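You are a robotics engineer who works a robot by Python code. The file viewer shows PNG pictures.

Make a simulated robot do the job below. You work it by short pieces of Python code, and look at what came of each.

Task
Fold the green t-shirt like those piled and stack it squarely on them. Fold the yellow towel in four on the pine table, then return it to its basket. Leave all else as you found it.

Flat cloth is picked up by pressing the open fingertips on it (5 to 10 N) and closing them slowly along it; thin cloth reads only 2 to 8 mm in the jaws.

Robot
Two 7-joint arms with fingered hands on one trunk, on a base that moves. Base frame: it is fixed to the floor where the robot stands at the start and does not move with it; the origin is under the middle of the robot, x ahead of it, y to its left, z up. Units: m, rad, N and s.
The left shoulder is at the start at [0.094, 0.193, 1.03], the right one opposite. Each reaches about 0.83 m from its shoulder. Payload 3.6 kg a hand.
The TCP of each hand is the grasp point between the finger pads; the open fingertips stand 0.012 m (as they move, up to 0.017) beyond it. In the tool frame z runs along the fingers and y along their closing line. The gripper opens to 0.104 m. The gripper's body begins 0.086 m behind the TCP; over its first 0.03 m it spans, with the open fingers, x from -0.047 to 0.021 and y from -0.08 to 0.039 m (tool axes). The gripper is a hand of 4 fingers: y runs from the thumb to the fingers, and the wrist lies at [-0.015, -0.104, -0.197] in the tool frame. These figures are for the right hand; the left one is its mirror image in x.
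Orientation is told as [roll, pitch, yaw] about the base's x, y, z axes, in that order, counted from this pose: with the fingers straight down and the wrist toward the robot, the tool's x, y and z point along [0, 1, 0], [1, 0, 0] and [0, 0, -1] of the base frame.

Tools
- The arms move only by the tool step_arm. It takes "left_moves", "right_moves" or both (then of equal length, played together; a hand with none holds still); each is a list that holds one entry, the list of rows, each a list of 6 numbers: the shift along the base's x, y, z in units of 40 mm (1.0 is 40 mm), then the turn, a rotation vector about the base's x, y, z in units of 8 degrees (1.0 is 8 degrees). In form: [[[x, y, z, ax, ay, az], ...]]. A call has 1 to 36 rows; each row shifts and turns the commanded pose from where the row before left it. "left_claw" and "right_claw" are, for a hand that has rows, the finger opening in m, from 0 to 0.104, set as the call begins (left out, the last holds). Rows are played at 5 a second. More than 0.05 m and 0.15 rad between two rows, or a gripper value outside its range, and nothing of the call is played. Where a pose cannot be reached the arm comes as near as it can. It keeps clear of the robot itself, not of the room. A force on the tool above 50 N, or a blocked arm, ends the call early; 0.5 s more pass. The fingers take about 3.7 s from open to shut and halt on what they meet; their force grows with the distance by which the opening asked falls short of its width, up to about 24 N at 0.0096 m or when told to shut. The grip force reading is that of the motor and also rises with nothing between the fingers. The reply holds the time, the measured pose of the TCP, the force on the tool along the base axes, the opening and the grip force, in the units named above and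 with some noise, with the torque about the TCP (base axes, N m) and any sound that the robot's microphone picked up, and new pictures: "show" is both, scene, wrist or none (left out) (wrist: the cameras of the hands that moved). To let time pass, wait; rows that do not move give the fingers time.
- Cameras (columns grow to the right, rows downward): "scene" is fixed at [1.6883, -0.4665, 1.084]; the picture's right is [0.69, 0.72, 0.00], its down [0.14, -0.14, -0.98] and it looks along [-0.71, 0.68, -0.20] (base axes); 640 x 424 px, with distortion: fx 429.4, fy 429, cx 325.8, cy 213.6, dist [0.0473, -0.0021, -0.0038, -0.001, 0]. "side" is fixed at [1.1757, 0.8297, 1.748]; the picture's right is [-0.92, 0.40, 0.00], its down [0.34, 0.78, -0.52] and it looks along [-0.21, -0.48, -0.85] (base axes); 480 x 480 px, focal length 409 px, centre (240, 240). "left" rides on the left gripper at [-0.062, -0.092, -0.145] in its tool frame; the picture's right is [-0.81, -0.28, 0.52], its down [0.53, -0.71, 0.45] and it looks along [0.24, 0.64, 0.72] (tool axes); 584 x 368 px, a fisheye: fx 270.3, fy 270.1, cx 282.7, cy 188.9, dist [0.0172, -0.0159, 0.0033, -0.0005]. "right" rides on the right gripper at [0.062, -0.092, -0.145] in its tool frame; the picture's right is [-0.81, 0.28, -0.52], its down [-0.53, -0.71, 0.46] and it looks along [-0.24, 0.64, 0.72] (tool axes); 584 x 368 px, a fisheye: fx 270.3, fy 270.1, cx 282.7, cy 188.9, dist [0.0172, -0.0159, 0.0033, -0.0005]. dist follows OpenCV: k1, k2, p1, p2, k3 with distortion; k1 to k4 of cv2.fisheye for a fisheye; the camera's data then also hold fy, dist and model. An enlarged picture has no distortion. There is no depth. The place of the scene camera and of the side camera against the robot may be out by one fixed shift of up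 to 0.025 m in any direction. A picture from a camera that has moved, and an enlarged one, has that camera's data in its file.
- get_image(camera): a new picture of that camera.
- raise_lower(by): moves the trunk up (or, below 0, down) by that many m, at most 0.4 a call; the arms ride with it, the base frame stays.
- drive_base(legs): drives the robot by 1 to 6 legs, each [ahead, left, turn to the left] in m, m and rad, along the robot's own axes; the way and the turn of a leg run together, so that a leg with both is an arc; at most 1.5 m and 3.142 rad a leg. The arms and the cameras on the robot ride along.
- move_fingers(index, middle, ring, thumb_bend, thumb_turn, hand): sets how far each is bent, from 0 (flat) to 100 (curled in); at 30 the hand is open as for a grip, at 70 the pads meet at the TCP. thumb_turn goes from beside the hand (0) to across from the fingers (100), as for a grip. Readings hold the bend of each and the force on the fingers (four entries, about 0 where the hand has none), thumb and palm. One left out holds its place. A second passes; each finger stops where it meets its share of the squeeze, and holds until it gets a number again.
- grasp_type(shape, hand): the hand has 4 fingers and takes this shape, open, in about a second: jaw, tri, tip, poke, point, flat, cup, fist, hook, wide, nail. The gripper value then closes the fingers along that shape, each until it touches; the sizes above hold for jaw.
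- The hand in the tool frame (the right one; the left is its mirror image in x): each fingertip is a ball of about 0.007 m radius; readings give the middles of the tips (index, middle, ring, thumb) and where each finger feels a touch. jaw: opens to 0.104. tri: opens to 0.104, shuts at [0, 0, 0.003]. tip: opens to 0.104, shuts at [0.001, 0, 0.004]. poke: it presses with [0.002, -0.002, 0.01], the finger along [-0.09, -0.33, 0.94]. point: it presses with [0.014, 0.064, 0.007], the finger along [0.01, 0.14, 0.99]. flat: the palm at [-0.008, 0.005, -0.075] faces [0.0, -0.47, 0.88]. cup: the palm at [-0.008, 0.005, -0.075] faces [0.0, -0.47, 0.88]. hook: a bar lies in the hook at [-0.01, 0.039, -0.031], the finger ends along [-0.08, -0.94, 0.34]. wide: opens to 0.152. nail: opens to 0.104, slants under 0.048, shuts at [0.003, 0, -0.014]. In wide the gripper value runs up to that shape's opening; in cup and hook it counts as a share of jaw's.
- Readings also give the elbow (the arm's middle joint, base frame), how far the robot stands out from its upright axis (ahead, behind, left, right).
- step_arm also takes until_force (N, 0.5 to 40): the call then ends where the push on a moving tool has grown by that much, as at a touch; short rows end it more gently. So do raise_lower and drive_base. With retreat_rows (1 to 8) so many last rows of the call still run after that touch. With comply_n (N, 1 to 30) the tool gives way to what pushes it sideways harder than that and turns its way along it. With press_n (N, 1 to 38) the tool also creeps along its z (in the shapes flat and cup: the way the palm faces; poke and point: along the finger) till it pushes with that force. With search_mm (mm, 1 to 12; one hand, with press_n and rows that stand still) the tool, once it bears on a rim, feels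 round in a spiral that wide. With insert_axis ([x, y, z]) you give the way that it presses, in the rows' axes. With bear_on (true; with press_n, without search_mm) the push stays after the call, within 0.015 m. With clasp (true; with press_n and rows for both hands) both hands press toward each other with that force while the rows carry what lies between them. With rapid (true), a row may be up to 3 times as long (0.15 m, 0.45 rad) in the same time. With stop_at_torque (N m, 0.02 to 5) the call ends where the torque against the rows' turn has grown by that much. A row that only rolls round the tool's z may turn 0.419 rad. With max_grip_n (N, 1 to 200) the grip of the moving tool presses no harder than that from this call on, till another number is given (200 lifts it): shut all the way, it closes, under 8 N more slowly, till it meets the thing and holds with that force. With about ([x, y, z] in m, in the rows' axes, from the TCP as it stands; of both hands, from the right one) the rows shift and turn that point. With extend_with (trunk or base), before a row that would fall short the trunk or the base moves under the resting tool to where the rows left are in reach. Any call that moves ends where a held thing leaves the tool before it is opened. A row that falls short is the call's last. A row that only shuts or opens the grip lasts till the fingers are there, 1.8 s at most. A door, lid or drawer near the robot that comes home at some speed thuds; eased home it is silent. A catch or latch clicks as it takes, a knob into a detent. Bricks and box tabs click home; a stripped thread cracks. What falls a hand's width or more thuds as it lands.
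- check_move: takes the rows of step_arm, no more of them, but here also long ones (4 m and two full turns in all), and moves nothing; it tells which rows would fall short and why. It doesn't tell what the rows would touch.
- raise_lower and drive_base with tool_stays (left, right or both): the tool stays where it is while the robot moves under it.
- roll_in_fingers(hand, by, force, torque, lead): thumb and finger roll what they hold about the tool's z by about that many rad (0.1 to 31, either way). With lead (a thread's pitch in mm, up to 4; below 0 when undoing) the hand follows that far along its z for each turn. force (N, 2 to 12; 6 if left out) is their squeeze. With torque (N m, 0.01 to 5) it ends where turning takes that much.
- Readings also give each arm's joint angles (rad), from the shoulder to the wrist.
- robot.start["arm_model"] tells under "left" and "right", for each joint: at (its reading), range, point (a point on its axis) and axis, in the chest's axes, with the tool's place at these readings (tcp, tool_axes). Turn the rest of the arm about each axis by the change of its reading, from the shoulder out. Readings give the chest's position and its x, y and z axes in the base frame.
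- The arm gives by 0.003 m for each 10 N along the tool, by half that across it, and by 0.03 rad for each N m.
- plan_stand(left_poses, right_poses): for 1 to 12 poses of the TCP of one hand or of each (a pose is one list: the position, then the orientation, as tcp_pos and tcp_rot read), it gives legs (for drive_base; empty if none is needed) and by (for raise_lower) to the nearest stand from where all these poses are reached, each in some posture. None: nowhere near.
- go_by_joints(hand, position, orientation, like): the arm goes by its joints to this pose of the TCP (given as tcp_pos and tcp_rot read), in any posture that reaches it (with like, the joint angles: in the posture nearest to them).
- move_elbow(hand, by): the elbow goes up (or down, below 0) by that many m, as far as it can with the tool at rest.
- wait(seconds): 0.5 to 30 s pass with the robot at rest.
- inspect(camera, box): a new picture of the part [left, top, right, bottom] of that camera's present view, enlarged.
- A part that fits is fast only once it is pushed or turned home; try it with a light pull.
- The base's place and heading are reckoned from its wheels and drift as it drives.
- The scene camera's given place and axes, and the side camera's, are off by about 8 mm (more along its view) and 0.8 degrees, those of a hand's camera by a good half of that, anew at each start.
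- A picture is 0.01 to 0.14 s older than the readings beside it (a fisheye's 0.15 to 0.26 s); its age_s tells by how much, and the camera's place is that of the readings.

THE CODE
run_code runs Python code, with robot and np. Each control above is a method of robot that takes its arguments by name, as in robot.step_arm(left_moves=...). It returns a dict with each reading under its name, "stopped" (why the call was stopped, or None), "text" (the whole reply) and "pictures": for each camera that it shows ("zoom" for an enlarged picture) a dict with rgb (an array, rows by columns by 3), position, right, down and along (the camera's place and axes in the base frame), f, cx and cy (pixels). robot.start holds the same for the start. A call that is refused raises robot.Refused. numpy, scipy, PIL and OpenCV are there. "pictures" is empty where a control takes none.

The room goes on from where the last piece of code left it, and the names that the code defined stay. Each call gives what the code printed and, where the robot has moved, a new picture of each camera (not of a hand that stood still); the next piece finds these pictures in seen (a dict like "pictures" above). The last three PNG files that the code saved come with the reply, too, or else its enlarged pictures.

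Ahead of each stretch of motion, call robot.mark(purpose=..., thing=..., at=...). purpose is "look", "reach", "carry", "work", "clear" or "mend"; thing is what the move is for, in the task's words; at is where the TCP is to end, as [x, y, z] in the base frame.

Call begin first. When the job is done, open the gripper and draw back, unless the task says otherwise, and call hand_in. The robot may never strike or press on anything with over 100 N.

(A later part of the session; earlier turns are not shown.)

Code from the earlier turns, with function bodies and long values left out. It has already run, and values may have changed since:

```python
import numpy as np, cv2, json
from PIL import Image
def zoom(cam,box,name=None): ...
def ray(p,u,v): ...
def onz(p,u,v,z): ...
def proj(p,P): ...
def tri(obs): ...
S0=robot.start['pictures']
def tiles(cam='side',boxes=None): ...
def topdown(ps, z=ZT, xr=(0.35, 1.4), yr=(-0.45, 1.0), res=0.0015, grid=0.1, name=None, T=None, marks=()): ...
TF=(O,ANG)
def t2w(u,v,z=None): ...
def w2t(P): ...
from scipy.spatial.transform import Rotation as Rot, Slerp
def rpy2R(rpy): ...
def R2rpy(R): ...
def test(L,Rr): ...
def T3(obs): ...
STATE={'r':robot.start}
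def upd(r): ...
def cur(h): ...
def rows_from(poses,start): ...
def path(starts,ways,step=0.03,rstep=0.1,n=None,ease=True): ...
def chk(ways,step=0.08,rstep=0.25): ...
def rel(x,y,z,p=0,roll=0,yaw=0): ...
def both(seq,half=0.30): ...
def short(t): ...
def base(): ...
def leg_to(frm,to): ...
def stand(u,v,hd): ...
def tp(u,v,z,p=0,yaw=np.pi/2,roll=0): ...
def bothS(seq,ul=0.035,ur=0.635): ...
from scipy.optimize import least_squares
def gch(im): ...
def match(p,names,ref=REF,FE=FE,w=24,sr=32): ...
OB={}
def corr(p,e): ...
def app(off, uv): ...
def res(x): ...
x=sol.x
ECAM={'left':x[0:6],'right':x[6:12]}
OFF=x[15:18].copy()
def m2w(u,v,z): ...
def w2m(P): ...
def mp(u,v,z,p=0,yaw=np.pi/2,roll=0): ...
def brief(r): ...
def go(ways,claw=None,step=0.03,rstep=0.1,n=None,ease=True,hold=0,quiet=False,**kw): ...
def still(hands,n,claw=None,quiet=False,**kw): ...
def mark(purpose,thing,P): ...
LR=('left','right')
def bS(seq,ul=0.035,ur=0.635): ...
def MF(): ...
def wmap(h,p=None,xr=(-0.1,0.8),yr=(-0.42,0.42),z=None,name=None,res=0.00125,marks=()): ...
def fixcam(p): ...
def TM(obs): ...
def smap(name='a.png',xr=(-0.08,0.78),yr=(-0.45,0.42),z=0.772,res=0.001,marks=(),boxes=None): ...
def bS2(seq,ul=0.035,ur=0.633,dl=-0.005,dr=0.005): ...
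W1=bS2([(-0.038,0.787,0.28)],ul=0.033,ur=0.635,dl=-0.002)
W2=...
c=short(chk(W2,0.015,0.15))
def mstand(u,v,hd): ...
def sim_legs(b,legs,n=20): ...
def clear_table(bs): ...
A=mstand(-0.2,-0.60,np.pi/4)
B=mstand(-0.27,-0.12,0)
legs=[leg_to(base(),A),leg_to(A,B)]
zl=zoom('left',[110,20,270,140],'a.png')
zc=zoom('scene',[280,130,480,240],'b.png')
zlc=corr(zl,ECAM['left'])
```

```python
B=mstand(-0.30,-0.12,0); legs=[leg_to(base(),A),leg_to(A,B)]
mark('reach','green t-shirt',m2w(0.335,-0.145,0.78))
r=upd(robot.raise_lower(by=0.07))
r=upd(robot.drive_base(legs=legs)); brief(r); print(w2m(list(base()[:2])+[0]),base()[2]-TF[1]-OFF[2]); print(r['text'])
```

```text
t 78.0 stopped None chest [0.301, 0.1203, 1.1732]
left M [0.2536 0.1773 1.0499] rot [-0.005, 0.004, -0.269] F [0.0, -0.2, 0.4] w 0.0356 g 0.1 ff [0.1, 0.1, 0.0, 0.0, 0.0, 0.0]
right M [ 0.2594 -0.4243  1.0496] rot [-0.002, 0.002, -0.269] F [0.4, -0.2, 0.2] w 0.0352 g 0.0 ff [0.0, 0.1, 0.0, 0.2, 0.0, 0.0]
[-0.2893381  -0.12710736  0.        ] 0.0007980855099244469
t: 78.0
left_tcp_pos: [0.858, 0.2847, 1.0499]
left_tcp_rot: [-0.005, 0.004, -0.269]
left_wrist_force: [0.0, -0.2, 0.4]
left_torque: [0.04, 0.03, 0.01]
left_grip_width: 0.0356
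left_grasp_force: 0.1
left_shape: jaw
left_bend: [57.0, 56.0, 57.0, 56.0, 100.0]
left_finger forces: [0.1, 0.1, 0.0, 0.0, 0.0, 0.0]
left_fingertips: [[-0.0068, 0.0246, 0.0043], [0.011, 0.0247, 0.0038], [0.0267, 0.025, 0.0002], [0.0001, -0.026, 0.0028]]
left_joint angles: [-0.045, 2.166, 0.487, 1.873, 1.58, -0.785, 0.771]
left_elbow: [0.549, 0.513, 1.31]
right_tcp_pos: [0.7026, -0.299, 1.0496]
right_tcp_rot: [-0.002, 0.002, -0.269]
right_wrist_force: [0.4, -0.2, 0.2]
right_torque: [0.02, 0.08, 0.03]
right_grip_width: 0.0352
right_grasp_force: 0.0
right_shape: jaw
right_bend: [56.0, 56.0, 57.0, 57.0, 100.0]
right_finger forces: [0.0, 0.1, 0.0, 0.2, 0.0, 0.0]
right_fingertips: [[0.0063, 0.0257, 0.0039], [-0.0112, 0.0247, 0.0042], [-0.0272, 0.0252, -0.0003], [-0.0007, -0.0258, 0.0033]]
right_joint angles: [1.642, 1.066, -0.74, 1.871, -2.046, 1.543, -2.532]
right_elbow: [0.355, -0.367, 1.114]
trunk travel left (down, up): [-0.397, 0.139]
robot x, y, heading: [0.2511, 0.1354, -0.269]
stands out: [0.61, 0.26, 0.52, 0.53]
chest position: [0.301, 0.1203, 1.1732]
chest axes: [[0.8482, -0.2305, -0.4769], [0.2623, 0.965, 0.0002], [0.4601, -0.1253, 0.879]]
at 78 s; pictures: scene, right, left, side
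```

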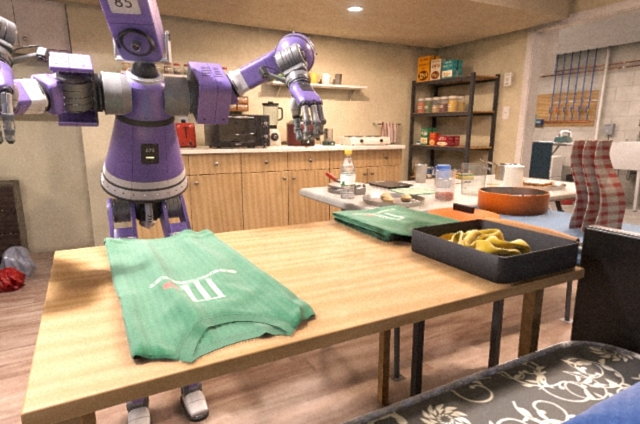

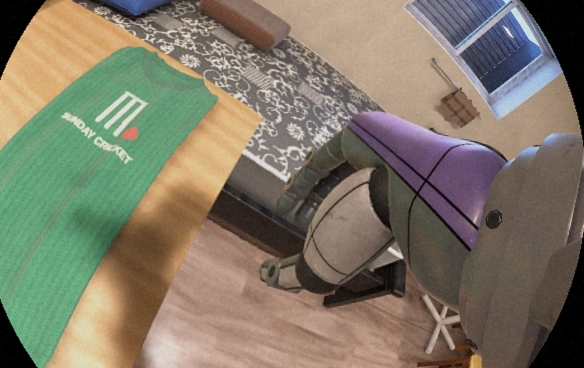

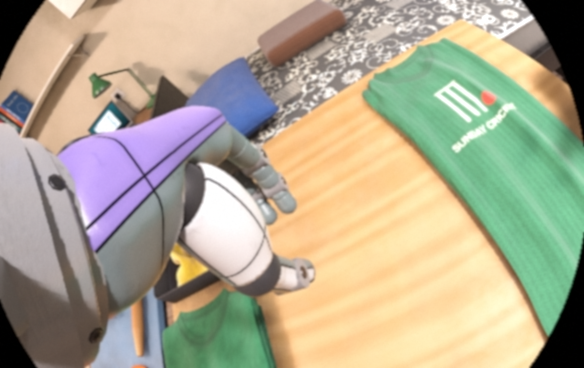

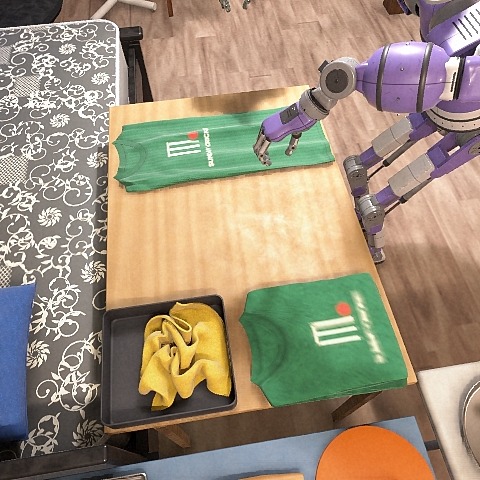

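```python
S2=dict(seen)
def res2(x):
    E={'left':x[0:6],'right':x[6:12]}; offs=[x[12:15],x[15:18]]; z=x[18]; sc=1+x[19]; out=[]
    for (k,h),(p,obs) in OB.items():
        q=corr(p,E[h])
        for n,uv,px in obs:
            if (k,h,n) in [(0,'left','colR'),(0,'right','tipR')]: continue
            a=app(offs[k],np.array(uv)*sc); out+=list((proj(q,t2w(a[0],a[1],z))[0]-px)/0.8)
    for h in E: out+=list(E[h][:3]/0.008)+list(E[h][3:]/0.003)
    out+=[(z-0.7645)/0.001,x[19]/0.01]
    return np.array(out)
sol=least_squares(res2,x,loss='soft_l1'); x2=sol.x; print(x2.round(4),np.sqrt(np.mean(sol.fun**2)))
ECAM={'left':x2[0:6],'right':x2[6:12]}
ZT=0.761
wmap('left',S2['left'],xr=(-0.05,0.78),yr=(-0.45,0.7),z=0.761,name='a.png');wmap('right',S2['right'],xr=(-0.05,0.78),yr=(-0.45,0.3),z=0.761,name='b.png');
zlo=zoom('side',[150,110,230,190]); zc=zoom('scene',[140,250,260,330])
Image.fromarray(np.hstack([zlo['rgb'][:422],zc['rgb']])).save('c.png')
```

```text
[-2.800e-03 -1.760e-02 -6.900e-03 -3.000e-04  1.000e-03  3.100e-03
 -1.000e-03  1.200e-02  3.800e-03  8.000e-04  1.500e-03 -1.000e-04
  5.800e-03  1.610e-02 -9.000e-04  7.100e-03  2.640e-02 -1.360e-02
  7.647e-01  9.600e-03] 0.7791002320061742
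at 78 s; pictures: a.png, b.png, c.png
```

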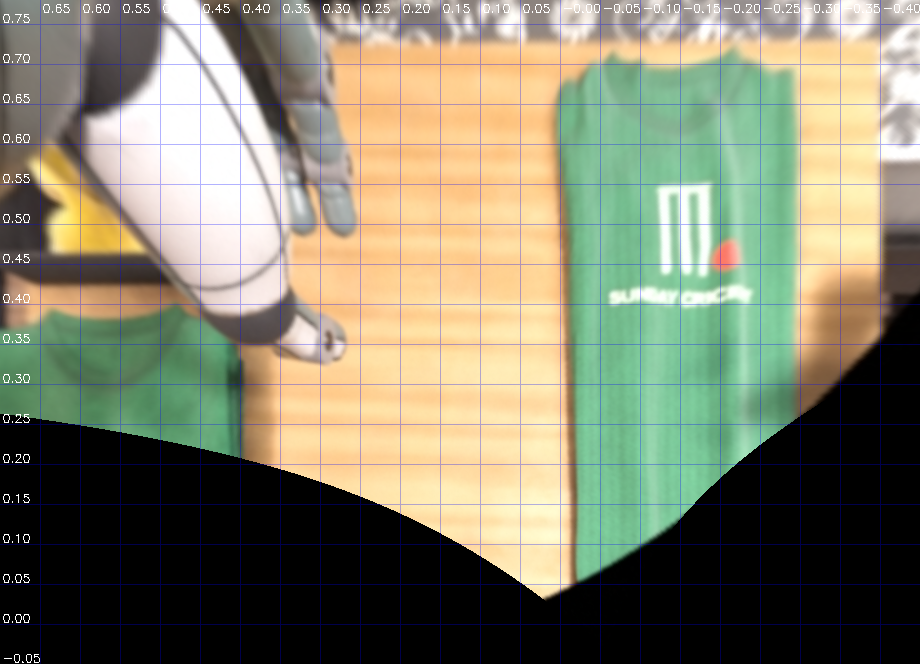

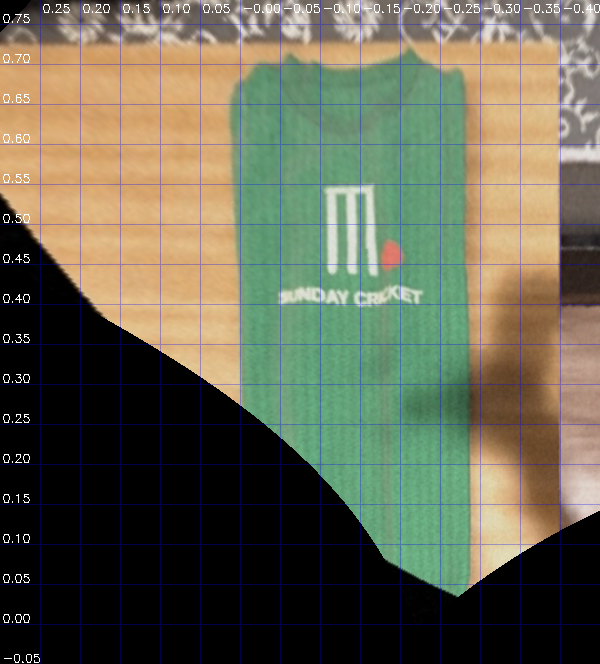

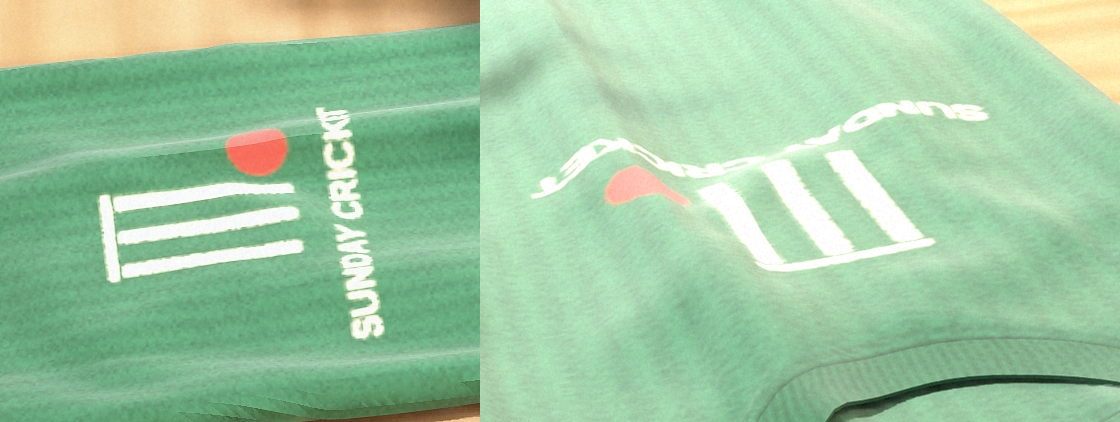

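```python
SC_new=1.009
def rect2px(p,c,r,x1,y1,res,z):
    T=MF(); X=x1-r*res; Y=y1-c*res; cs,sn=np.cos(T[1]),np.sin(T[1])
    return proj(p,[T[0][0]+cs*X-sn*Y,T[0][1]+sn*X+cs*Y,z])[0]
Lc=corr(S2['left'],ECAM['left']); Rc=corr(S2['right'],ECAM['right'])
pairs=[]
for nm,a,b,s,c in [('barL',(658,187),(324,188),(114,281),(455,241)),('barR',(712,185),(374,187),(105,196),(277,267)),('stump',(687,275),(353,274),(298,214),(292,170)),('corner',(880,42),(560,42),None,None)]:
    P,e=tri([(Lc,*rect2px(Lc,*a,0.78,0.7,0.00125,0.761)),(Rc,*rect2px(Rc,*b,0.78,0.3,0.00125,0.761))])
    M=T3([(zlo,*s),(zc,*c)])[0] if s else np.array([0.709,-0.386,0.768])
    print(nm,w2t(P).round(4),e,M); pairs.append((M[:2],w2t(P)[:2]))
# one more: the pile's near corner of the basket seen by the left camera
def fitoff(pairs,th0,sth=0.01):
    f=lambda o:np.concatenate([(app(o,m*SC_new)-t)/0.003 for m,t in pairs]+[[(o[2]-th0)/sth]])
    s=least_squares(f,[0,0,th0]); print(s.x.round(4),s.fun.round(1)); return s.x
OFF=fitoff(pairs,-0.01); SC=SC_new
wmap('left',S2['left'],xr=(-0.05,0.78),yr=(-0.45,0.7),z=0.79,name='a.png');
print(w2m(list(base()[:2])+[0]),base()[2]-TF[1]-OFF[2])
```

```text
barL [ 0.5397 -0.0914  0.7762] [0.0004, 0.0004] [ 0.5175 -0.1106  0.7768]
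barR [ 0.5372 -0.1534  0.7802] [0.0009, 0.0009] [ 0.5179 -0.171   0.7793]
stump [ 0.4343 -0.1252  0.7762] [0.0005, 0.0005] [ 0.4164 -0.1444  0.7759]
corner [ 0.731  -0.38    0.7611] [0.0, 0.0] [ 0.709 -0.386  0.768]
[ 0.0186  0.0203 -0.0151] [-0.2 -0.8  0.5 -0.5  0.8 -0.4 -1.   1.8 -0.5]
[-0.29743274 -0.12303176  0.        ] 0.0025786110485579872
at 78 s; pictures: a.png
```

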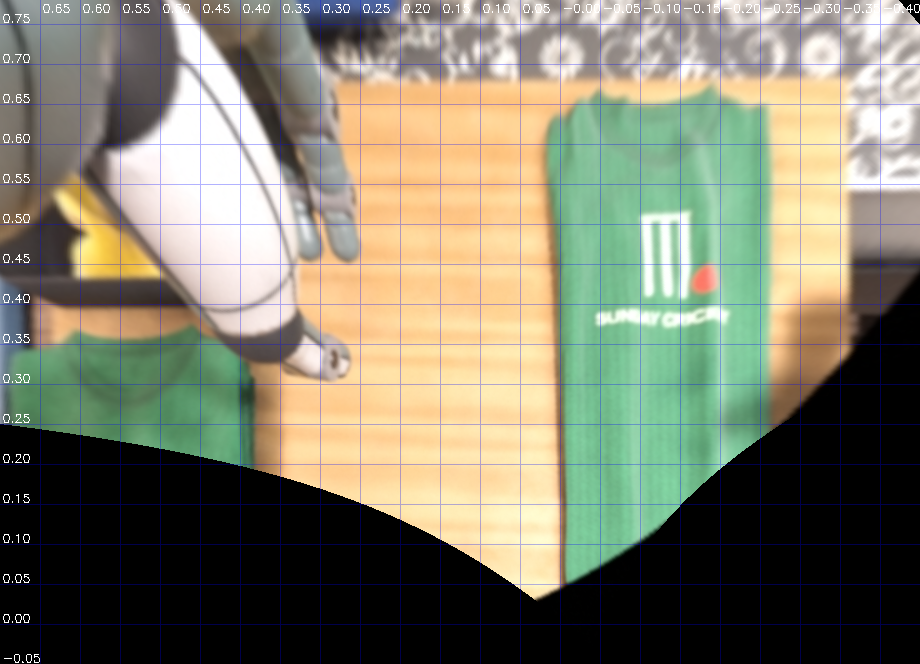

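```python
def bF(seq,half=0.098): return {'left':[mp(u,v+half,z,p,yaw=0) for u,v,z,p in seq],'right':[mp(u,v-half,z,p,yaw=0) for u,v,z,p in seq]}
pre=[(0.333,-0.141,0.83,0),(0.333,-0.141,0.775,0),(0.34,-0.141,1.0,-0.15)]
print(short(chk(bF(pre+[(0.36,-0.141,1.14,-0.3)]),0.05,0.15)))
for vv in (0.10,0.06,0.02):
  for ua in (0.38,0.35):
    print(vv,ua,short(chk(bF(pre+[(ua,vv,1.14,-0.35),(0.25,vv,1.03,-0.35),(0.06,vv,0.83,-0.45),(0.04,vv,0.88,-0.3)]),0.055,0.2)))
```

```text
left hand would fall short: row 5, 6, 7, 8, 9, 10, 11, 12, 13, 14, 15 (row 5: joint 1, 2 at its end (1 is at the shoulder); short by 0.012 m and 0.0 rad; another posture 
0.1 0.38 left hand would fall short: row 5, 6, 7, 8, 9, 10, 11, 26 (row 5: joint 1, 2 at its end (1 is at the shoulder); short by 0.025 m and 0.0 rad; the last pose is in reach wi
0.1 0.35 left hand would fall short: row 5, 6, 7, 8, 9, 10, 11, 25 (row 5: joint 1, 2 at its end (1 is at the shoulder); short by 0.031 m and 0.0 rad; the last pose is in reach wi
0.06 0.38 left hand would fall short: row 5, 6, 7, 8, 9, 10, 11, 25 (row 5: joint 1, 2 at its end (1 is at the shoulder); short by 0.029 m and 0.0 rad; the last pose is in reach wi
0.06 0.35 left hand would fall short: row 5, 6, 7, 8, 9, 10, 11, 25 (row 5: joint 1, 2 at its end (1 is at the shoulder); short by 0.025 m and 0.0 rad; the last pose is in reach wi
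0.02 0.38 left hand would fall short: row 5, 6, 7, 8, 9, 10, 11, 25 (row 5: joint 1, 2 at its end (1 is at the shoulder); short by 0.025 m and 0.0 rad; the last pose is in reach wi
0.02 0.35 left hand would fall short: row 5, 6, 7, 8, 9, 10, 11, 24 (row 5: joint 1, 2 at its end (1 is at the shoulder); short by 0.03 m and 0.0 rad; the last pose is in reach wit
at 78 s; pictures: scene, side
```

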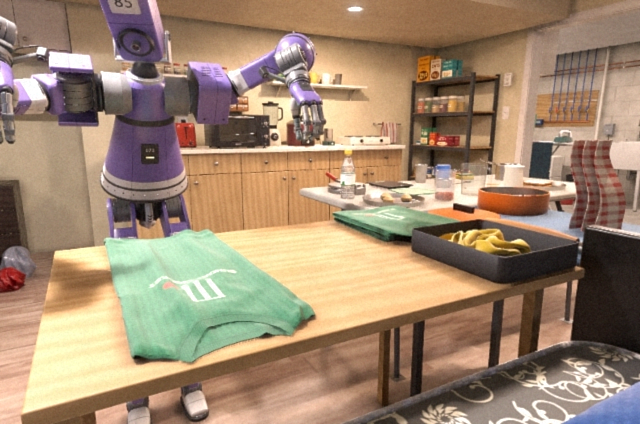

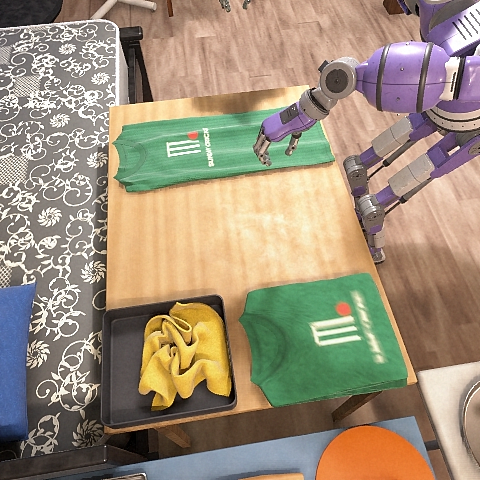

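```python
AM=robot.start['arm_model']
def chestT(r=None):
    r=r or STATE['r']; return np.array(r['chest position'],float),np.array(r['chest axes'],float).T
def fk(h,q,ch=None):
    m=AM[h]; R=np.eye(3); t=np.zeros(3); pts=[]
    for i in range(7):
        a=np.array(m['axis'][i]); a=a/np.linalg.norm(a); p=np.array(m['point'][i])
        pts.append(R@p+t)
        Ri=Rot.from_rotvec(a*(q[i]-m['at'][i])).as_matrix(); ti=p-Ri@p
        t=R@ti+t; R=R@Ri
    cp,cR=ch or chestT()
    P=cR@(R@np.array(m['tcp'])+t)+cp; Rt=cR@R@np.array(m['tool_axes']).T
    return P,Rt,[cR@p+cp for p in pts]
for h in LR:
    P,Rt,pts=fk(h,STATE['r'][h+'_joint angles']); print(P.round(3),cur(h)[0],Rot.from_matrix(Rt@cur(h)[1].T).magnitude().round(3),pts[3].round(3))
def ik(h,pose,q0,ch=None,w=0.01):
    rg=np.array(AM[h]['range'])
    def f(q):
        P,Rt,_=fk(h,q,ch); return np.concatenate([(P-pose[0])*10,Rot.from_matrix(Rt@pose[1].T).as_rotvec()*2,w*(q-q0)])
    s=least_squares(f,np.clip(q0,rg[:,0]+.02,rg[:,1]-.02),bounds=(rg[:,0]+.01,rg[:,1]-.01)); return s.x,np.linalg.norm(s.fun[:6])
QN=np.array([1.3,0.9,-0.7,1.6,0.9,-1.1,0.6])
for u,v,z,p in [(0.32,-0.043,0.87,0),(0.333,-0.043,0.775,0),(0.36,-0.043,1.14,-0.3)]:
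    q,e=ik('left',mp(u,v,z,p,yaw=0),QN); print(q.round(2),round(e,4),w2m(fk('left',q)[2][3]).round(2))
```

```text
Traceback (most recent call last):
  File "code38", line 16, in <module>
    P,Rt,pts=fk(h,STATE['r'][h+'_joint angles']); print(P.round(3),cur(h)[0],Rot.from_matrix(Rt@cur(h)[1].T).magnitude().round(3),pts[3].round(3))
                                                                             ^^^^^^^^^^^^^^^^^^^^^^^^^^^^^^^^^^^^^^^^^^^^^^^^^
AttributeError: 'float' object has no attribute 'round'
at 78 s; pictures: none, as the robot has not moved
```

```python
for h in LR:
    P,Rt,pts=fk(h,STATE['r'][h+'_joint angles']); print(P.round(3),cur(h)[0],round(Rot.from_matrix(Rt@cur(h)[1].T).magnitude(),3),pts[3].round(3))
def ik(h,pose,q0,ch=None,w=0.01):
    rg=np.array(AM[h]['range'])
    def f(q):
        P,Rt,_=fk(h,q,ch); return np.concatenate([(P-pose[0])*10,Rot.from_matrix(Rt@pose[1].T).as_rotvec()*2,w*(q-q0)])
    s=least_squares(f,np.clip(q0,rg[:,0]+.02,rg[:,1]-.02),bounds=(rg[:,0]+.01,rg[:,1]-.01)); return s.x,np.linalg.norm(s.fun[:6])
QN=np.array([1.3,0.9,-0.7,1.6,0.9,-1.1,0.6])
for u,v,z,p in [(0.32,-0.043,0.87,0),(0.333,-0.043,0.775,0),(0.36,-0.043,1.14,-0.3)]:
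    q,e=ik('left',mp(u,v,z,p,yaw=0),QN); print(q.round(2),round(e,4),w2m(fk('left',q)[2][3]).round(2))
def jsweep(h,q1):
    q0=np.array(STATE['r'][h+'_joint angles'])
    for s in np.linspace(0,1,7):
        P,Rt,pts=fk(h,q0+s*(q1-q0)); print('  ',w2m(P).round(2),R2rpy(Rt).round(2),'elbow',w2m(pts[3]).round(2))
qL,_=ik('left',mp(0.32,-0.043,0.87,0,yaw=0),QN); jsweep('left',qL)
qR,_=ik('right',mp(0.32,-0.239,0.87,0,yaw=0),QN); print(qR.round(2)); jsweep('right',qR)
```

```text
[0.857 0.285 1.049] [0.858  0.2847 1.0499] 0.001 [0.548 0.513 1.31 ]
[ 0.703 -0.299  1.049] [ 0.7026 -0.299   1.0496] 0.001 [ 0.355 -0.367  1.114]
[ 1.46  0.42 -0.97  1.55  0.5  -1.41  0.85] 0.0001 [0.02 0.17 1.01]
[ 1.34  0.34 -1.    1.32  0.39 -1.16  0.83] 0.0001 [0.   0.15 0.98]
[ 1.91  0.38 -0.88  1.57  0.6  -1.59  0.79] 0.0001 [0.06 0.16 1.13]
   [0.24 0.18 1.05] [-0.    0.   -0.27] elbow [-0.11  0.32  1.31]
   [0.21 0.31 1.03] [-0.03 -0.04  0.01] elbow [-0.18  0.36  1.25]
   [0.19 0.36 0.96] [-0.1   0.02  0.19] elbow [-0.2   0.38  1.17]
   [0.19 0.33 0.87] [-0.16  0.12  0.22] elbow [-0.18  0.36  1.08]
   [0.23 0.23 0.82] [-0.18  0.18  0.12] elbow [-0.13  0.32  1.01]
   [0.28 0.1  0.82] [-0.14  0.14 -0.06] elbow [-0.05  0.25  0.99]
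   [ 0.32 -0.04  0.87] [-0.    0.   -0.27] elbow [0.02 0.17 1.01]
[ 1.43  0.51 -0.93  1.59  0.54 -1.38  0.82]
   [ 0.25 -0.42  1.05] [-0.    0.   -0.27] elbow [-0.07 -0.58  1.11]
   [ 0.26 -0.25  1.1 ] [ 0.94  0.16 -0.32] elbow [-0.05 -0.56  1.1 ]
   [ 0.28 -0.18  1.21] [ 2.01  0.6  -0.02] elbow [-0.03 -0.54  1.08]
   [ 0.35 -0.23  1.26] [-2.85  0.56  0.8 ] elbow [-0.02 -0.52  1.06]
   [ 0.42 -0.28  1.17] [-1.84 -0.1   1.01] elbow [-0.   -0.49  1.04]
   [ 0.42 -0.29  1.01] [-0.77 -0.47  0.41] elbow [ 0.   -0.47  1.03]
   [ 0.32 -0.24  0.87] [ 0.    0.   -0.27] elbow [ 0.01 -0.44  1.01]
at 78 s; pictures: none, as the robot has not moved
```

```python
def gj(h,pose,like=None):
    kw=dict(hand=h,position=[float(a) for a in pose[0]],orientation=[float(a) for a in R2rpy(pose[1])])
    if like is not None: kw['like']=[float(a) for a in like]
    r=upd(robot.go_by_joints(**kw)); brief(r); return r
mark('reach','green t-shirt',m2w(0.333,-0.141,0.78))
qL,_=ik('left',mp(0.32,-0.035,0.90,0,yaw=0),np.array([1.4,0.6,-0.8,1.6,0.7,-1.3,0.7]))
r=gj('left',mp(0.32,-0.035,0.90,0,yaw=0),qL); print(r['left_joint angles'])
for vv in (0.10,0.06):
  for ua in (0.38,):
    print(vv,ua,short(chk(bF(pre+[(ua,vv,1.14,-0.35),(0.25,vv,1.03,-0.35),(0.06,vv,0.83,-0.45),(0.04,vv,0.88,-0.3)]),0.055,0.2)))
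```

```text
t 82.3 stopped None chest [0.3014, 0.1207, 1.1732]
left M [ 0.3203 -0.0354  0.8998] rot [0.0, -0.004, -0.269] F [-0.2, 0.0, -0.1] w 0.0356 g 0.1 ff [0.0, 0.1, 0.0, 0.0, 0.1, 0.1]
right M [ 0.2494 -0.4173  1.0496] rot [-0.002, 0.002, -0.269] F [0.4, -0.3, 0.4] w 0.0352 g 0.1 ff [0.0, 0.0, 0.0, 0.0, 0.0, 0.0]
[1.45, 0.401, -0.867, 1.587, 0.492, -1.491, 0.787]
0.1 0.38 left hand would fall short: row 25 (row 25: joint 4 at its end (1 is at the shoulder); short by 0.022 m and 0.052 rad; the last pose is in reach with the trunk moved by 0
0.06 0.38 left hand would fall short: row 25 (row 25: joint 4 at its end (1 is at the shoulder); short by 0.044 m and 0.122 rad; the last pose is in reach with the trunk moved by 0
at 82 s; pictures: scene, left, side
```

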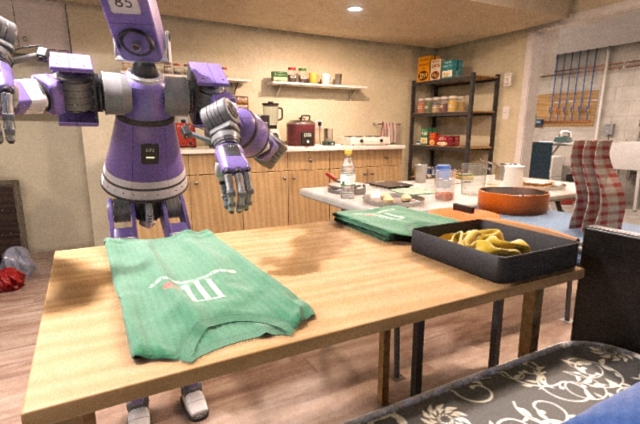

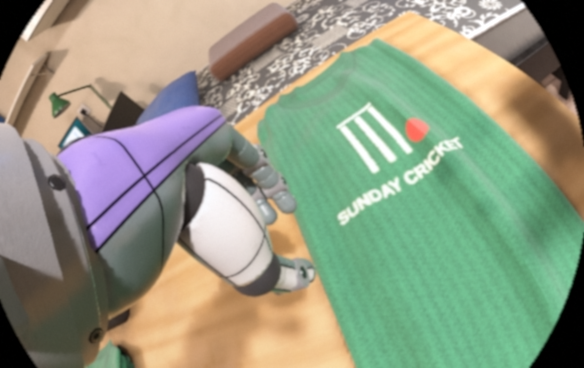

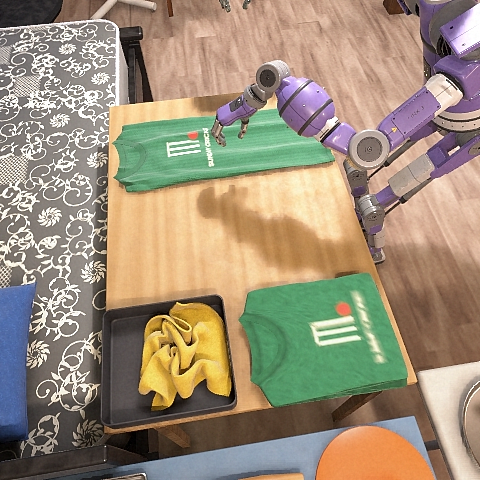

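```python
W={'left':[mp(0.33,-0.041,0.86,0,yaw=0),mp(0.333,-0.043,0.825,0,yaw=0),mp(0.333,-0.043,0.789,0,yaw=0)],
   'right':[mp(0.325,-0.255,0.88,0,yaw=0),mp(0.333,-0.239,0.825,0,yaw=0),mp(0.333,-0.239,0.789,0,yaw=0)]}
r=go(W,claw=0.085,step=0.025)
r=still(LR,6,press_n=9)
mark('work','green t-shirt',m2w(0.333,-0.141,0.778))
r=still(LR,10,claw=0.0,press_n=9)
print(r['left_fingertips'],r['right_fingertips'])
zoom('scene',[80,180,340,380],'a.png'); zoom('side',[100,70,350,230],'b.png');
```

```text
t 85.8 stopped None chest [0.3014, 0.1207, 1.1733]
left M [ 0.3328 -0.0425  0.789 ] rot [0.002, 0.005, -0.269] F [-0.2, 0.3, 0.1] w 0.0856 g 0.1 ff [0.1, 0.0, 0.1, 0.1, 0.0, 0.1]
right M [ 0.3326 -0.2391  0.7887] rot [-0.003, 0.002, -0.269] F [0.6, -0.1, 0.4] w 0.086 g 0.2 ff [0.1, 0.1, 0.0, 0.0, 0.0, 0.1]
t 87.5 stopped None chest [0.3, 0.121, 1.1735]
left M [ 0.3331 -0.0428  0.7736] rot [0.002, -0.003, -0.269] F [-0.8, 0.9, 7.8] w 0.0852 g 0.0 ff [0.0, 0.0, 0.1, 0.0, 0.1, 0.0]
right M [ 0.3334 -0.2392  0.7736] rot [-0.004, -0.007, -0.271] F [-0.6, -0.7, 7.4] w 0.0848 g 0.0 ff [0.0, 0.0, 0.0, 0.0, 0.1, 0.0]
t 93.5 stopped None chest [0.3, 0.1209, 1.1734]
left M [ 0.3329 -0.0434  0.7752] rot [0.0, -0.002, -0.271] F [0.3, -0.9, 8.1] w 0.0 g 23.9 ff [0.0, 0.0, 0.0, 0.0, 0.1, 0.0]
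right M [ 0.3341 -0.2393  0.7751] rot [-0.002, -0.005, -0.269] F [0.2, -1.3, 10.8] w 0.0 g 24.0 ff [0.0, 0.0, 0.0, 0.1, 0.0, 0.0]
[[-0.0061, 0.0021, 0.0045], [0.0118, 0.0024, 0.0049], [0.0281, 0.0012, 0.0016], [0.001, -0.0179, 0.0032]] [[0.0076, 0.0032, 0.0046], [-0.0102, 0.0016, 0.0048], [-0.0281, -0.0007, 0.0004], [0.0032, -0.0167, 0.0042]]
at 94 s; pictures: scene, right, left, side, a.png, b.png
```

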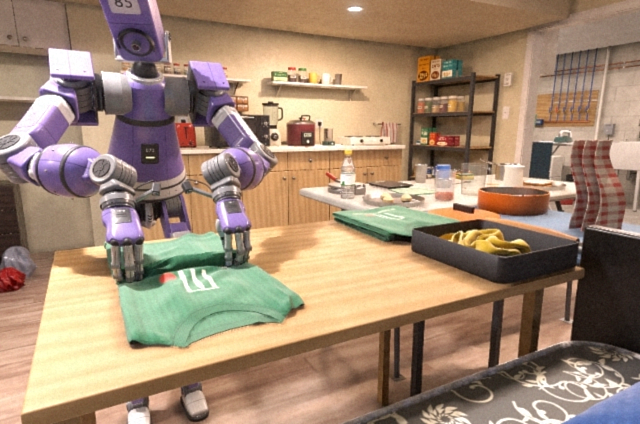

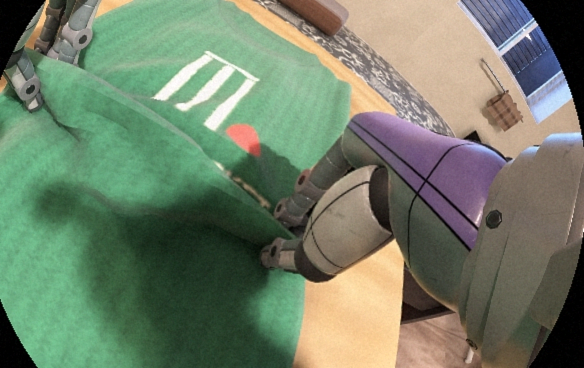

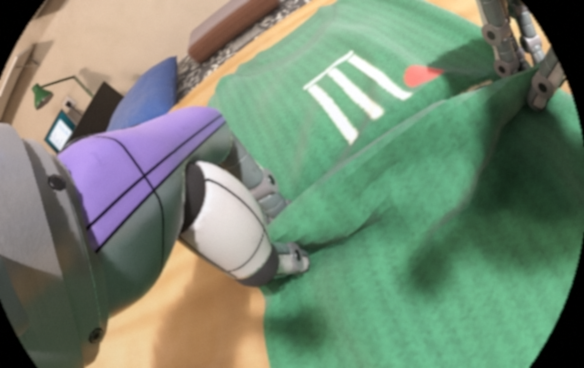

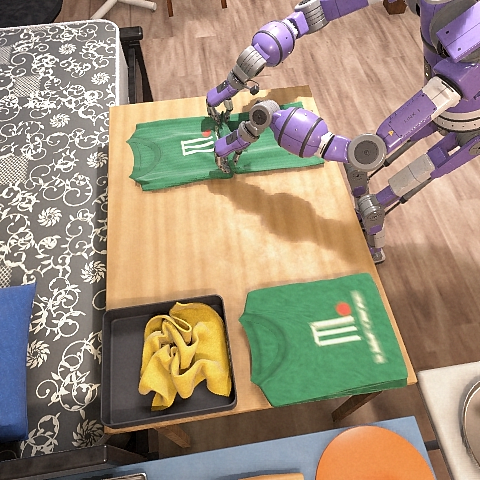

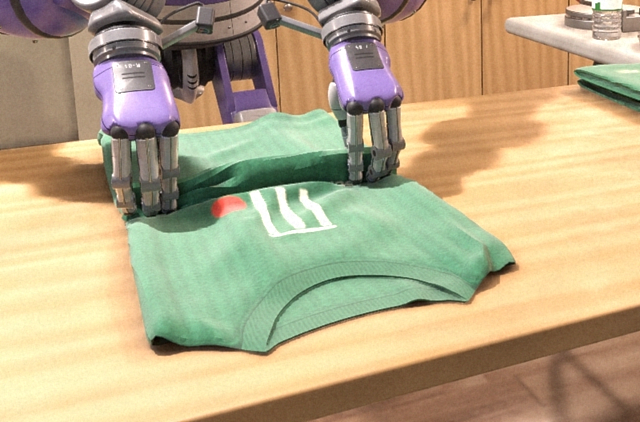

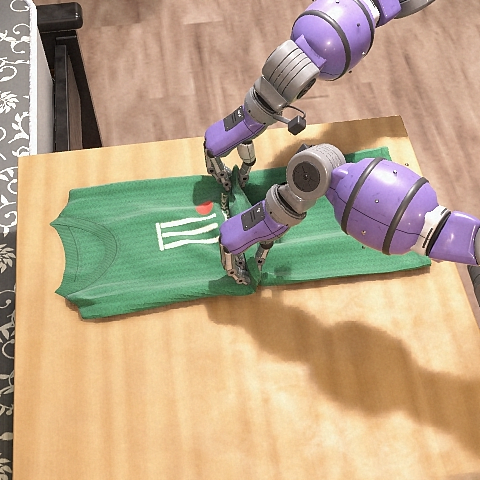

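```python
mark('work','green t-shirt',m2w(0.34,-0.141,1.13))
r=go(bF([(0.334,-0.141,0.85,0),(0.338,-0.141,1.0,-0.1),(0.345,-0.141,1.13,-0.2)],half=0.100),step=0.018)
zc=zoom('scene',[60,70,340,330],'a.png'); zs=zoom('side',[110,20,330,230],'b.png');
```

```text
t 98.9 stopped None chest [0.3016, 0.1205, 1.1726]
left M [ 0.3452 -0.0403  1.1245] rot [0.004, -0.194, -0.272] F [0.1, 0.0, -0.8] w 0.0 g 24.0 ff [0.0, 0.1, 0.1, 0.1, 0.0, 0.0]
right M [ 0.344  -0.241   1.1246] rot [0.002, -0.196, -0.272] F [1.1, -0.1, -0.1] w 0.0 g 24.4 ff [0.1, 0.1, 0.1, 0.1, 0.0, 0.0]
at 100 s; pictures: scene, right, left, side, a.png, b.png
```

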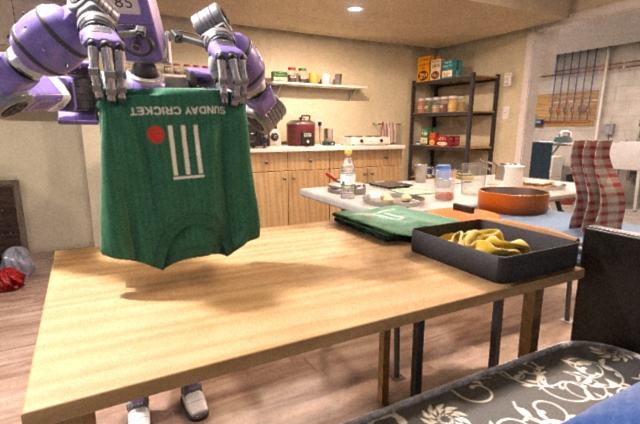

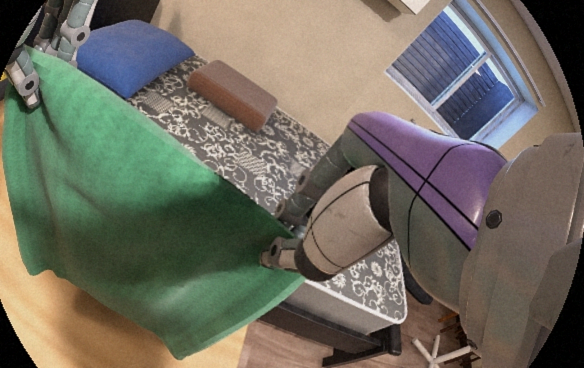

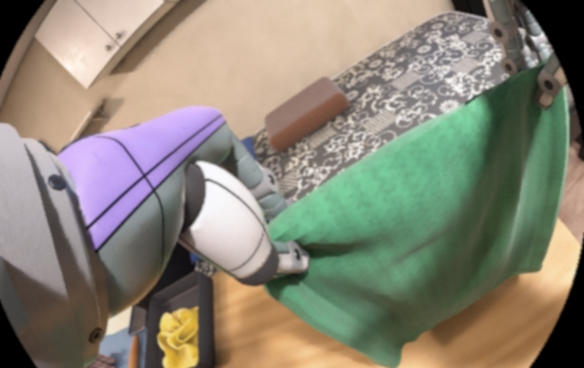

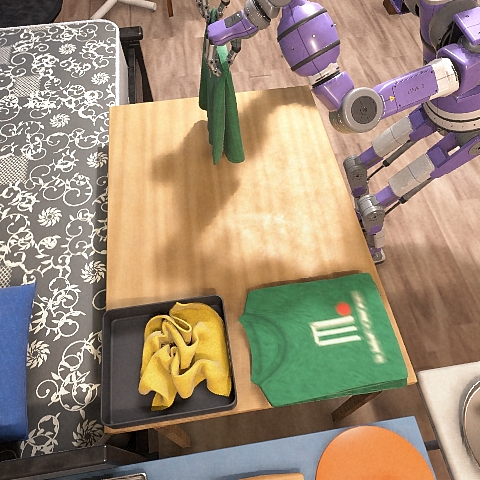

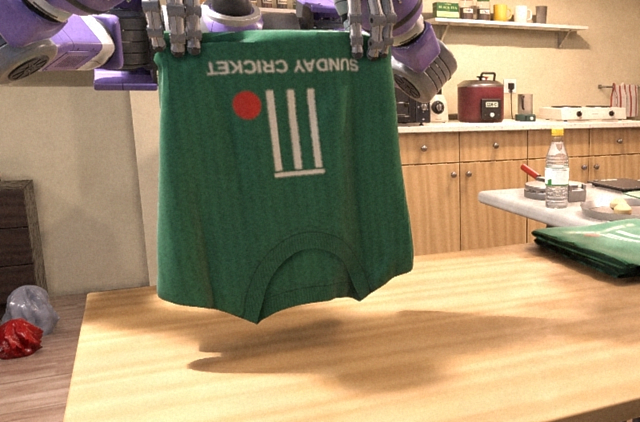

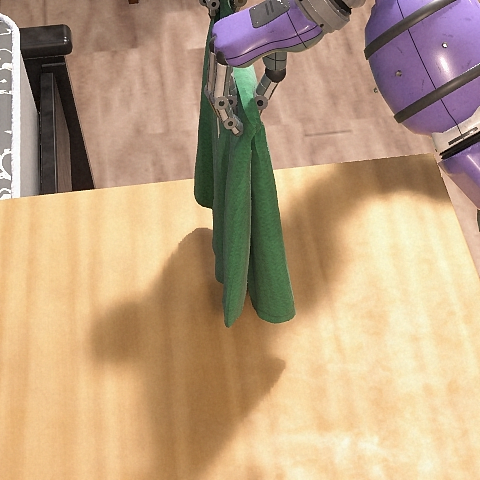

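```python
def onu(p,px,py,u):
    o,d=ray(p,px,py); a=w2t(o); b=w2t(o+d)-a; return (a+b*(u-a[0])/b[0]).round(3)
for nm,px in [('sh R',(159,297)),('sh L',(413,268)),('col R',(257,323)),('col L',(362,301)),('top R',(158,45)),('top L',(390,35))]:
    print(nm,onu(zc,*px,0.36))
print('sh L',T3([(zc,413,268),(zs,228,327)]),'sh R',T3([(zc,159,297),(zs,200,205)]))
Lc=corr(seen['left'],ECAM['left']); Rc=corr(seen['right'],ECAM['right'])
print('hem L',TM([(Lc,398,366),(Rc,29,275)]),'hem R',TM([(Lc,541,270),(Rc,178,359)]))
print(TM([(Lc,398,366),(fixcam(zs),290,318)]))
```

```text
sh R [ 0.36  -0.301  0.845]
sh L [0.36  0.014 0.84 ]
col R [ 0.36  -0.195  0.795]
col L [ 0.36  -0.06   0.804]
top R [ 0.36  -0.276  1.132]
top L [ 0.36  -0.007  1.153]
sh L (array([0.3828, 0.0063, 0.8461]), [0.0008, 0.0008]) sh R (array([ 0.3883, -0.2858,  0.8325]), [0.0245, 0.0245])
hem L (array([ 0.2855, -0.0223,  0.8375]), [0.0008, 0.0008]) hem R (array([ 0.2956, -0.2666,  0.8357]), [0.0017, 0.0017])
(array([ 0.2923, -0.017 ,  0.8056]), [0.0033, 0.0033])
at 100 s; pictures: none, as the robot has not moved
```

```python
mark('carry','green t-shirt',m2w(0.38,0.528,1.155))
W=bF([(0.355,-0.05,1.155,-0.3),(0.36,0.095,1.16,-0.35)],half=0.100)
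c=short(chk(W,0.03,0.15)); print(c); assert c.startswith('every')
r=go(W,step=0.02)
b0=w2m(list(base()[:2])+[0])
r=upd(robot.drive_base(legs=[leg_to(base(),mstand(b0[0],b0[1]+0.43,0))])); brief(r); print(w2m(list(base()[:2])+[0]),base()[2]-TF[1]-OFF[2],w2m(r['left_elbow']))
zc=zoom('scene',[280,70,540,290],'a.png'); zs=zoom('side',[130,230,430,480],'b.png');
```

```text
every row is in reach
t 103.3 stopped None chest [0.3013, 0.1206, 1.1738]
left M [0.3597 0.195  1.1605] rot [-0.002, -0.351, -0.278] F [-0.1, 0.4, -0.9] w 0.0 g 24.4 ff [0.1, 0.0, 0.1, 0.0, 0.1, 0.0]
right M [ 0.3593 -0.005   1.1599] rot [-0.002, -0.347, -0.277] F [0.9, -0.2, -0.2] w 0.0 g 23.9 ff [0.1, 0.2, 0.1, 0.0, 0.0, 0.1]
t 107.6 stopped None chest [0.4168, 0.5391, 1.1738]
left M [0.3592 0.6247 1.1598] rot [-0.002, -0.349, -0.277] F [0.2, -0.2, -0.9] w 0.0 g 23.8 ff [0.1, 0.0, 0.1, 0.1, 0.1, 0.0]
right M [0.3586 0.4248 1.1602] rot [-0.002, -0.346, -0.277] F [0.9, -0.1, -0.3] w 0.0 g 24.3 ff [0.1, 0.0, 0.0, 0.0, 0.0, 0.0]
[-0.30152799  0.30472907  0.        ] 0.004578611048557989 [-0.00393364  0.7031256   1.111     ]
at 108 s; pictures: scene, right, left, side, a.png, b.png
```

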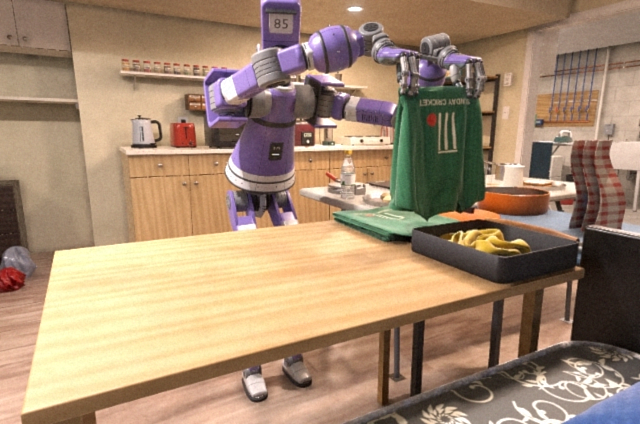

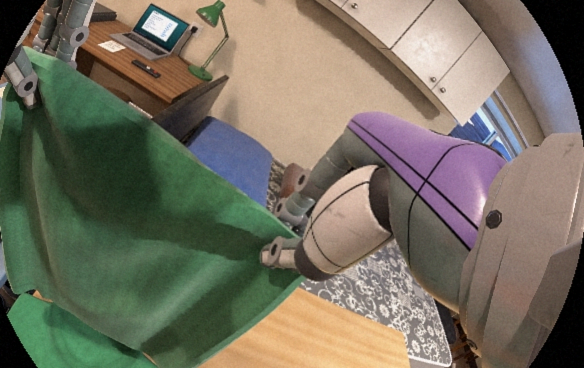

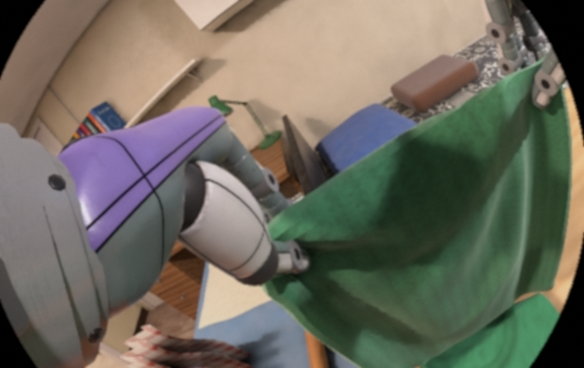

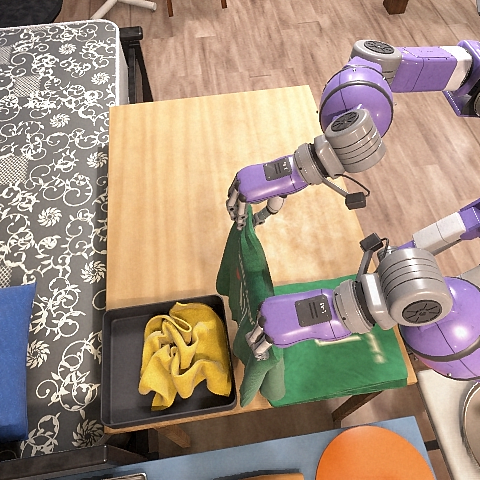

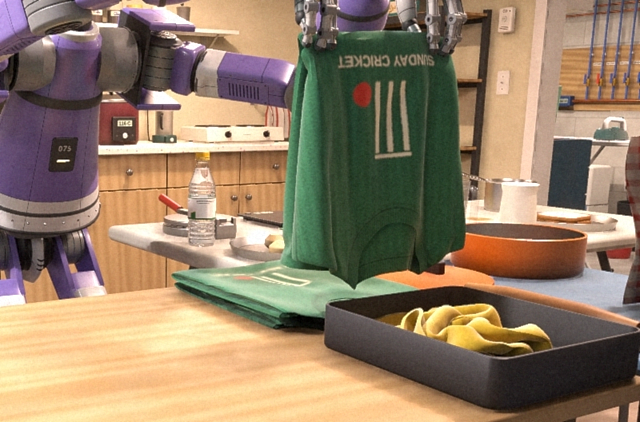

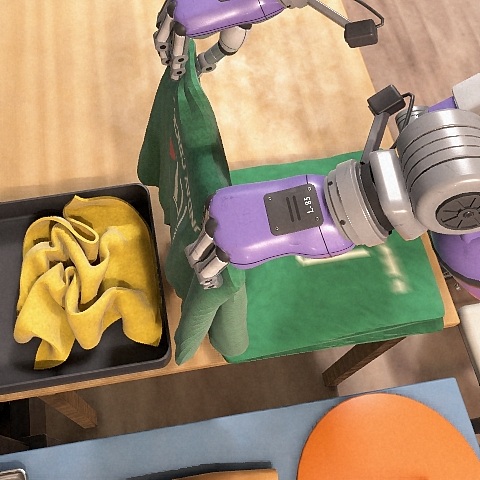

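```python
def tips(h):
    p,R=cur(h); return [p+R@np.array(t) for t in STATE['r'][h+'_fingertips']]
def ovl(p,pts,name=None):
    im=p['rgb'].copy()
    for P in pts:
        u,v=proj(fixcam(p),P)[0]; cv2.circle(im,(int(round(u)),int(round(v))),3,(255,0,0),-1)
    if name: Image.fromarray(im).save(name)
    return im
pts=tips('left')+tips('right')
z1=zoom('scene',[385,55,495,125]); z2=zoom('side',[215,180,295,260]); z3=zoom('side',[225,305,305,385])
ovl(z1,pts,'a.png'); Image.fromarray(np.hstack([ovl(z2,pts),ovl(z3,pts)])).save('b.png')
print('sh R',T3([(zc,331,272),(zs,139,178)]),'sh L',T3([(zc,465,246),(zs,178,364)]))
print('hem R',T3([(zc,282,258),(zs,229,172)]))
```

```text
sh R (array([0.4257, 0.412 , 0.8666]), [0.0019, 0.0019]) sh L (array([0.4116, 0.677 , 0.8788]), [0.0009, 0.0009])
hem R (array([0.2959, 0.4254, 0.8649]), [0.0018, 0.0018])
at 109 s; pictures: a.png, b.png
```

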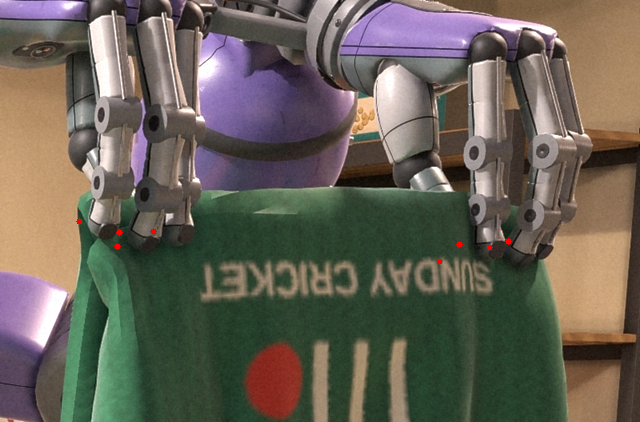

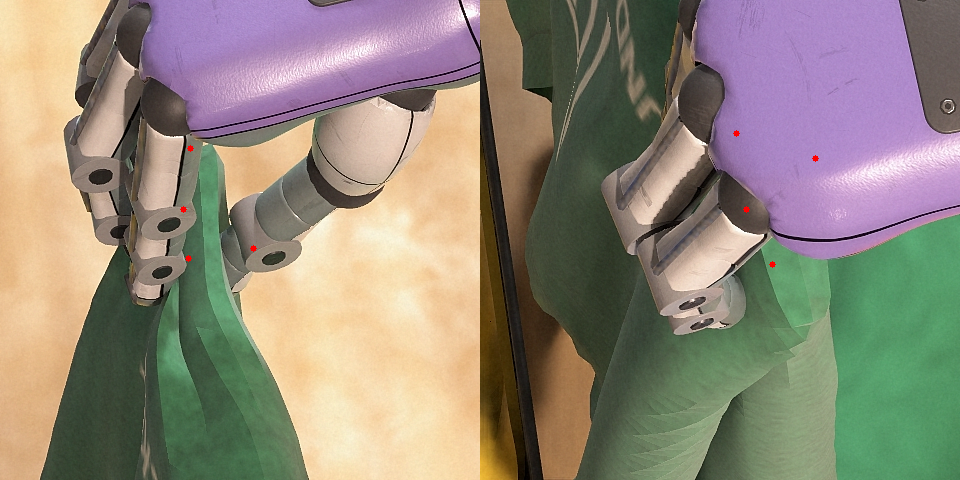

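```python
a=T3([(z1,178,232),(z2,148,288)]); print(a,w2m(tips('right')[0]).round(4))
b=T3([(z1,537,244),(z3,247,308)]); print(b,w2m(tips('left')[2]).round(4))
Lc=corr(seen['left'],ECAM['left']); Rc=corr(seen['right'],ECAM['right'])
wmap('right',xr=(0.1,0.78),yr=(-0.45,0.75),z=0.761,name='a.png');wmap('left',xr=(0.1,0.78),yr=(0.2,0.8),z=0.79,name='b.png');
```

```text
(array([0.3763, 0.4364, 1.1616]), [0.0, 0.0]) [0.3644 0.4325 1.1564]
(array([0.3732, 0.6591, 1.1637]), [0.0003, 0.0003]) [0.3614 0.6524 1.1595]
at 109 s; pictures: a.png, b.png
```

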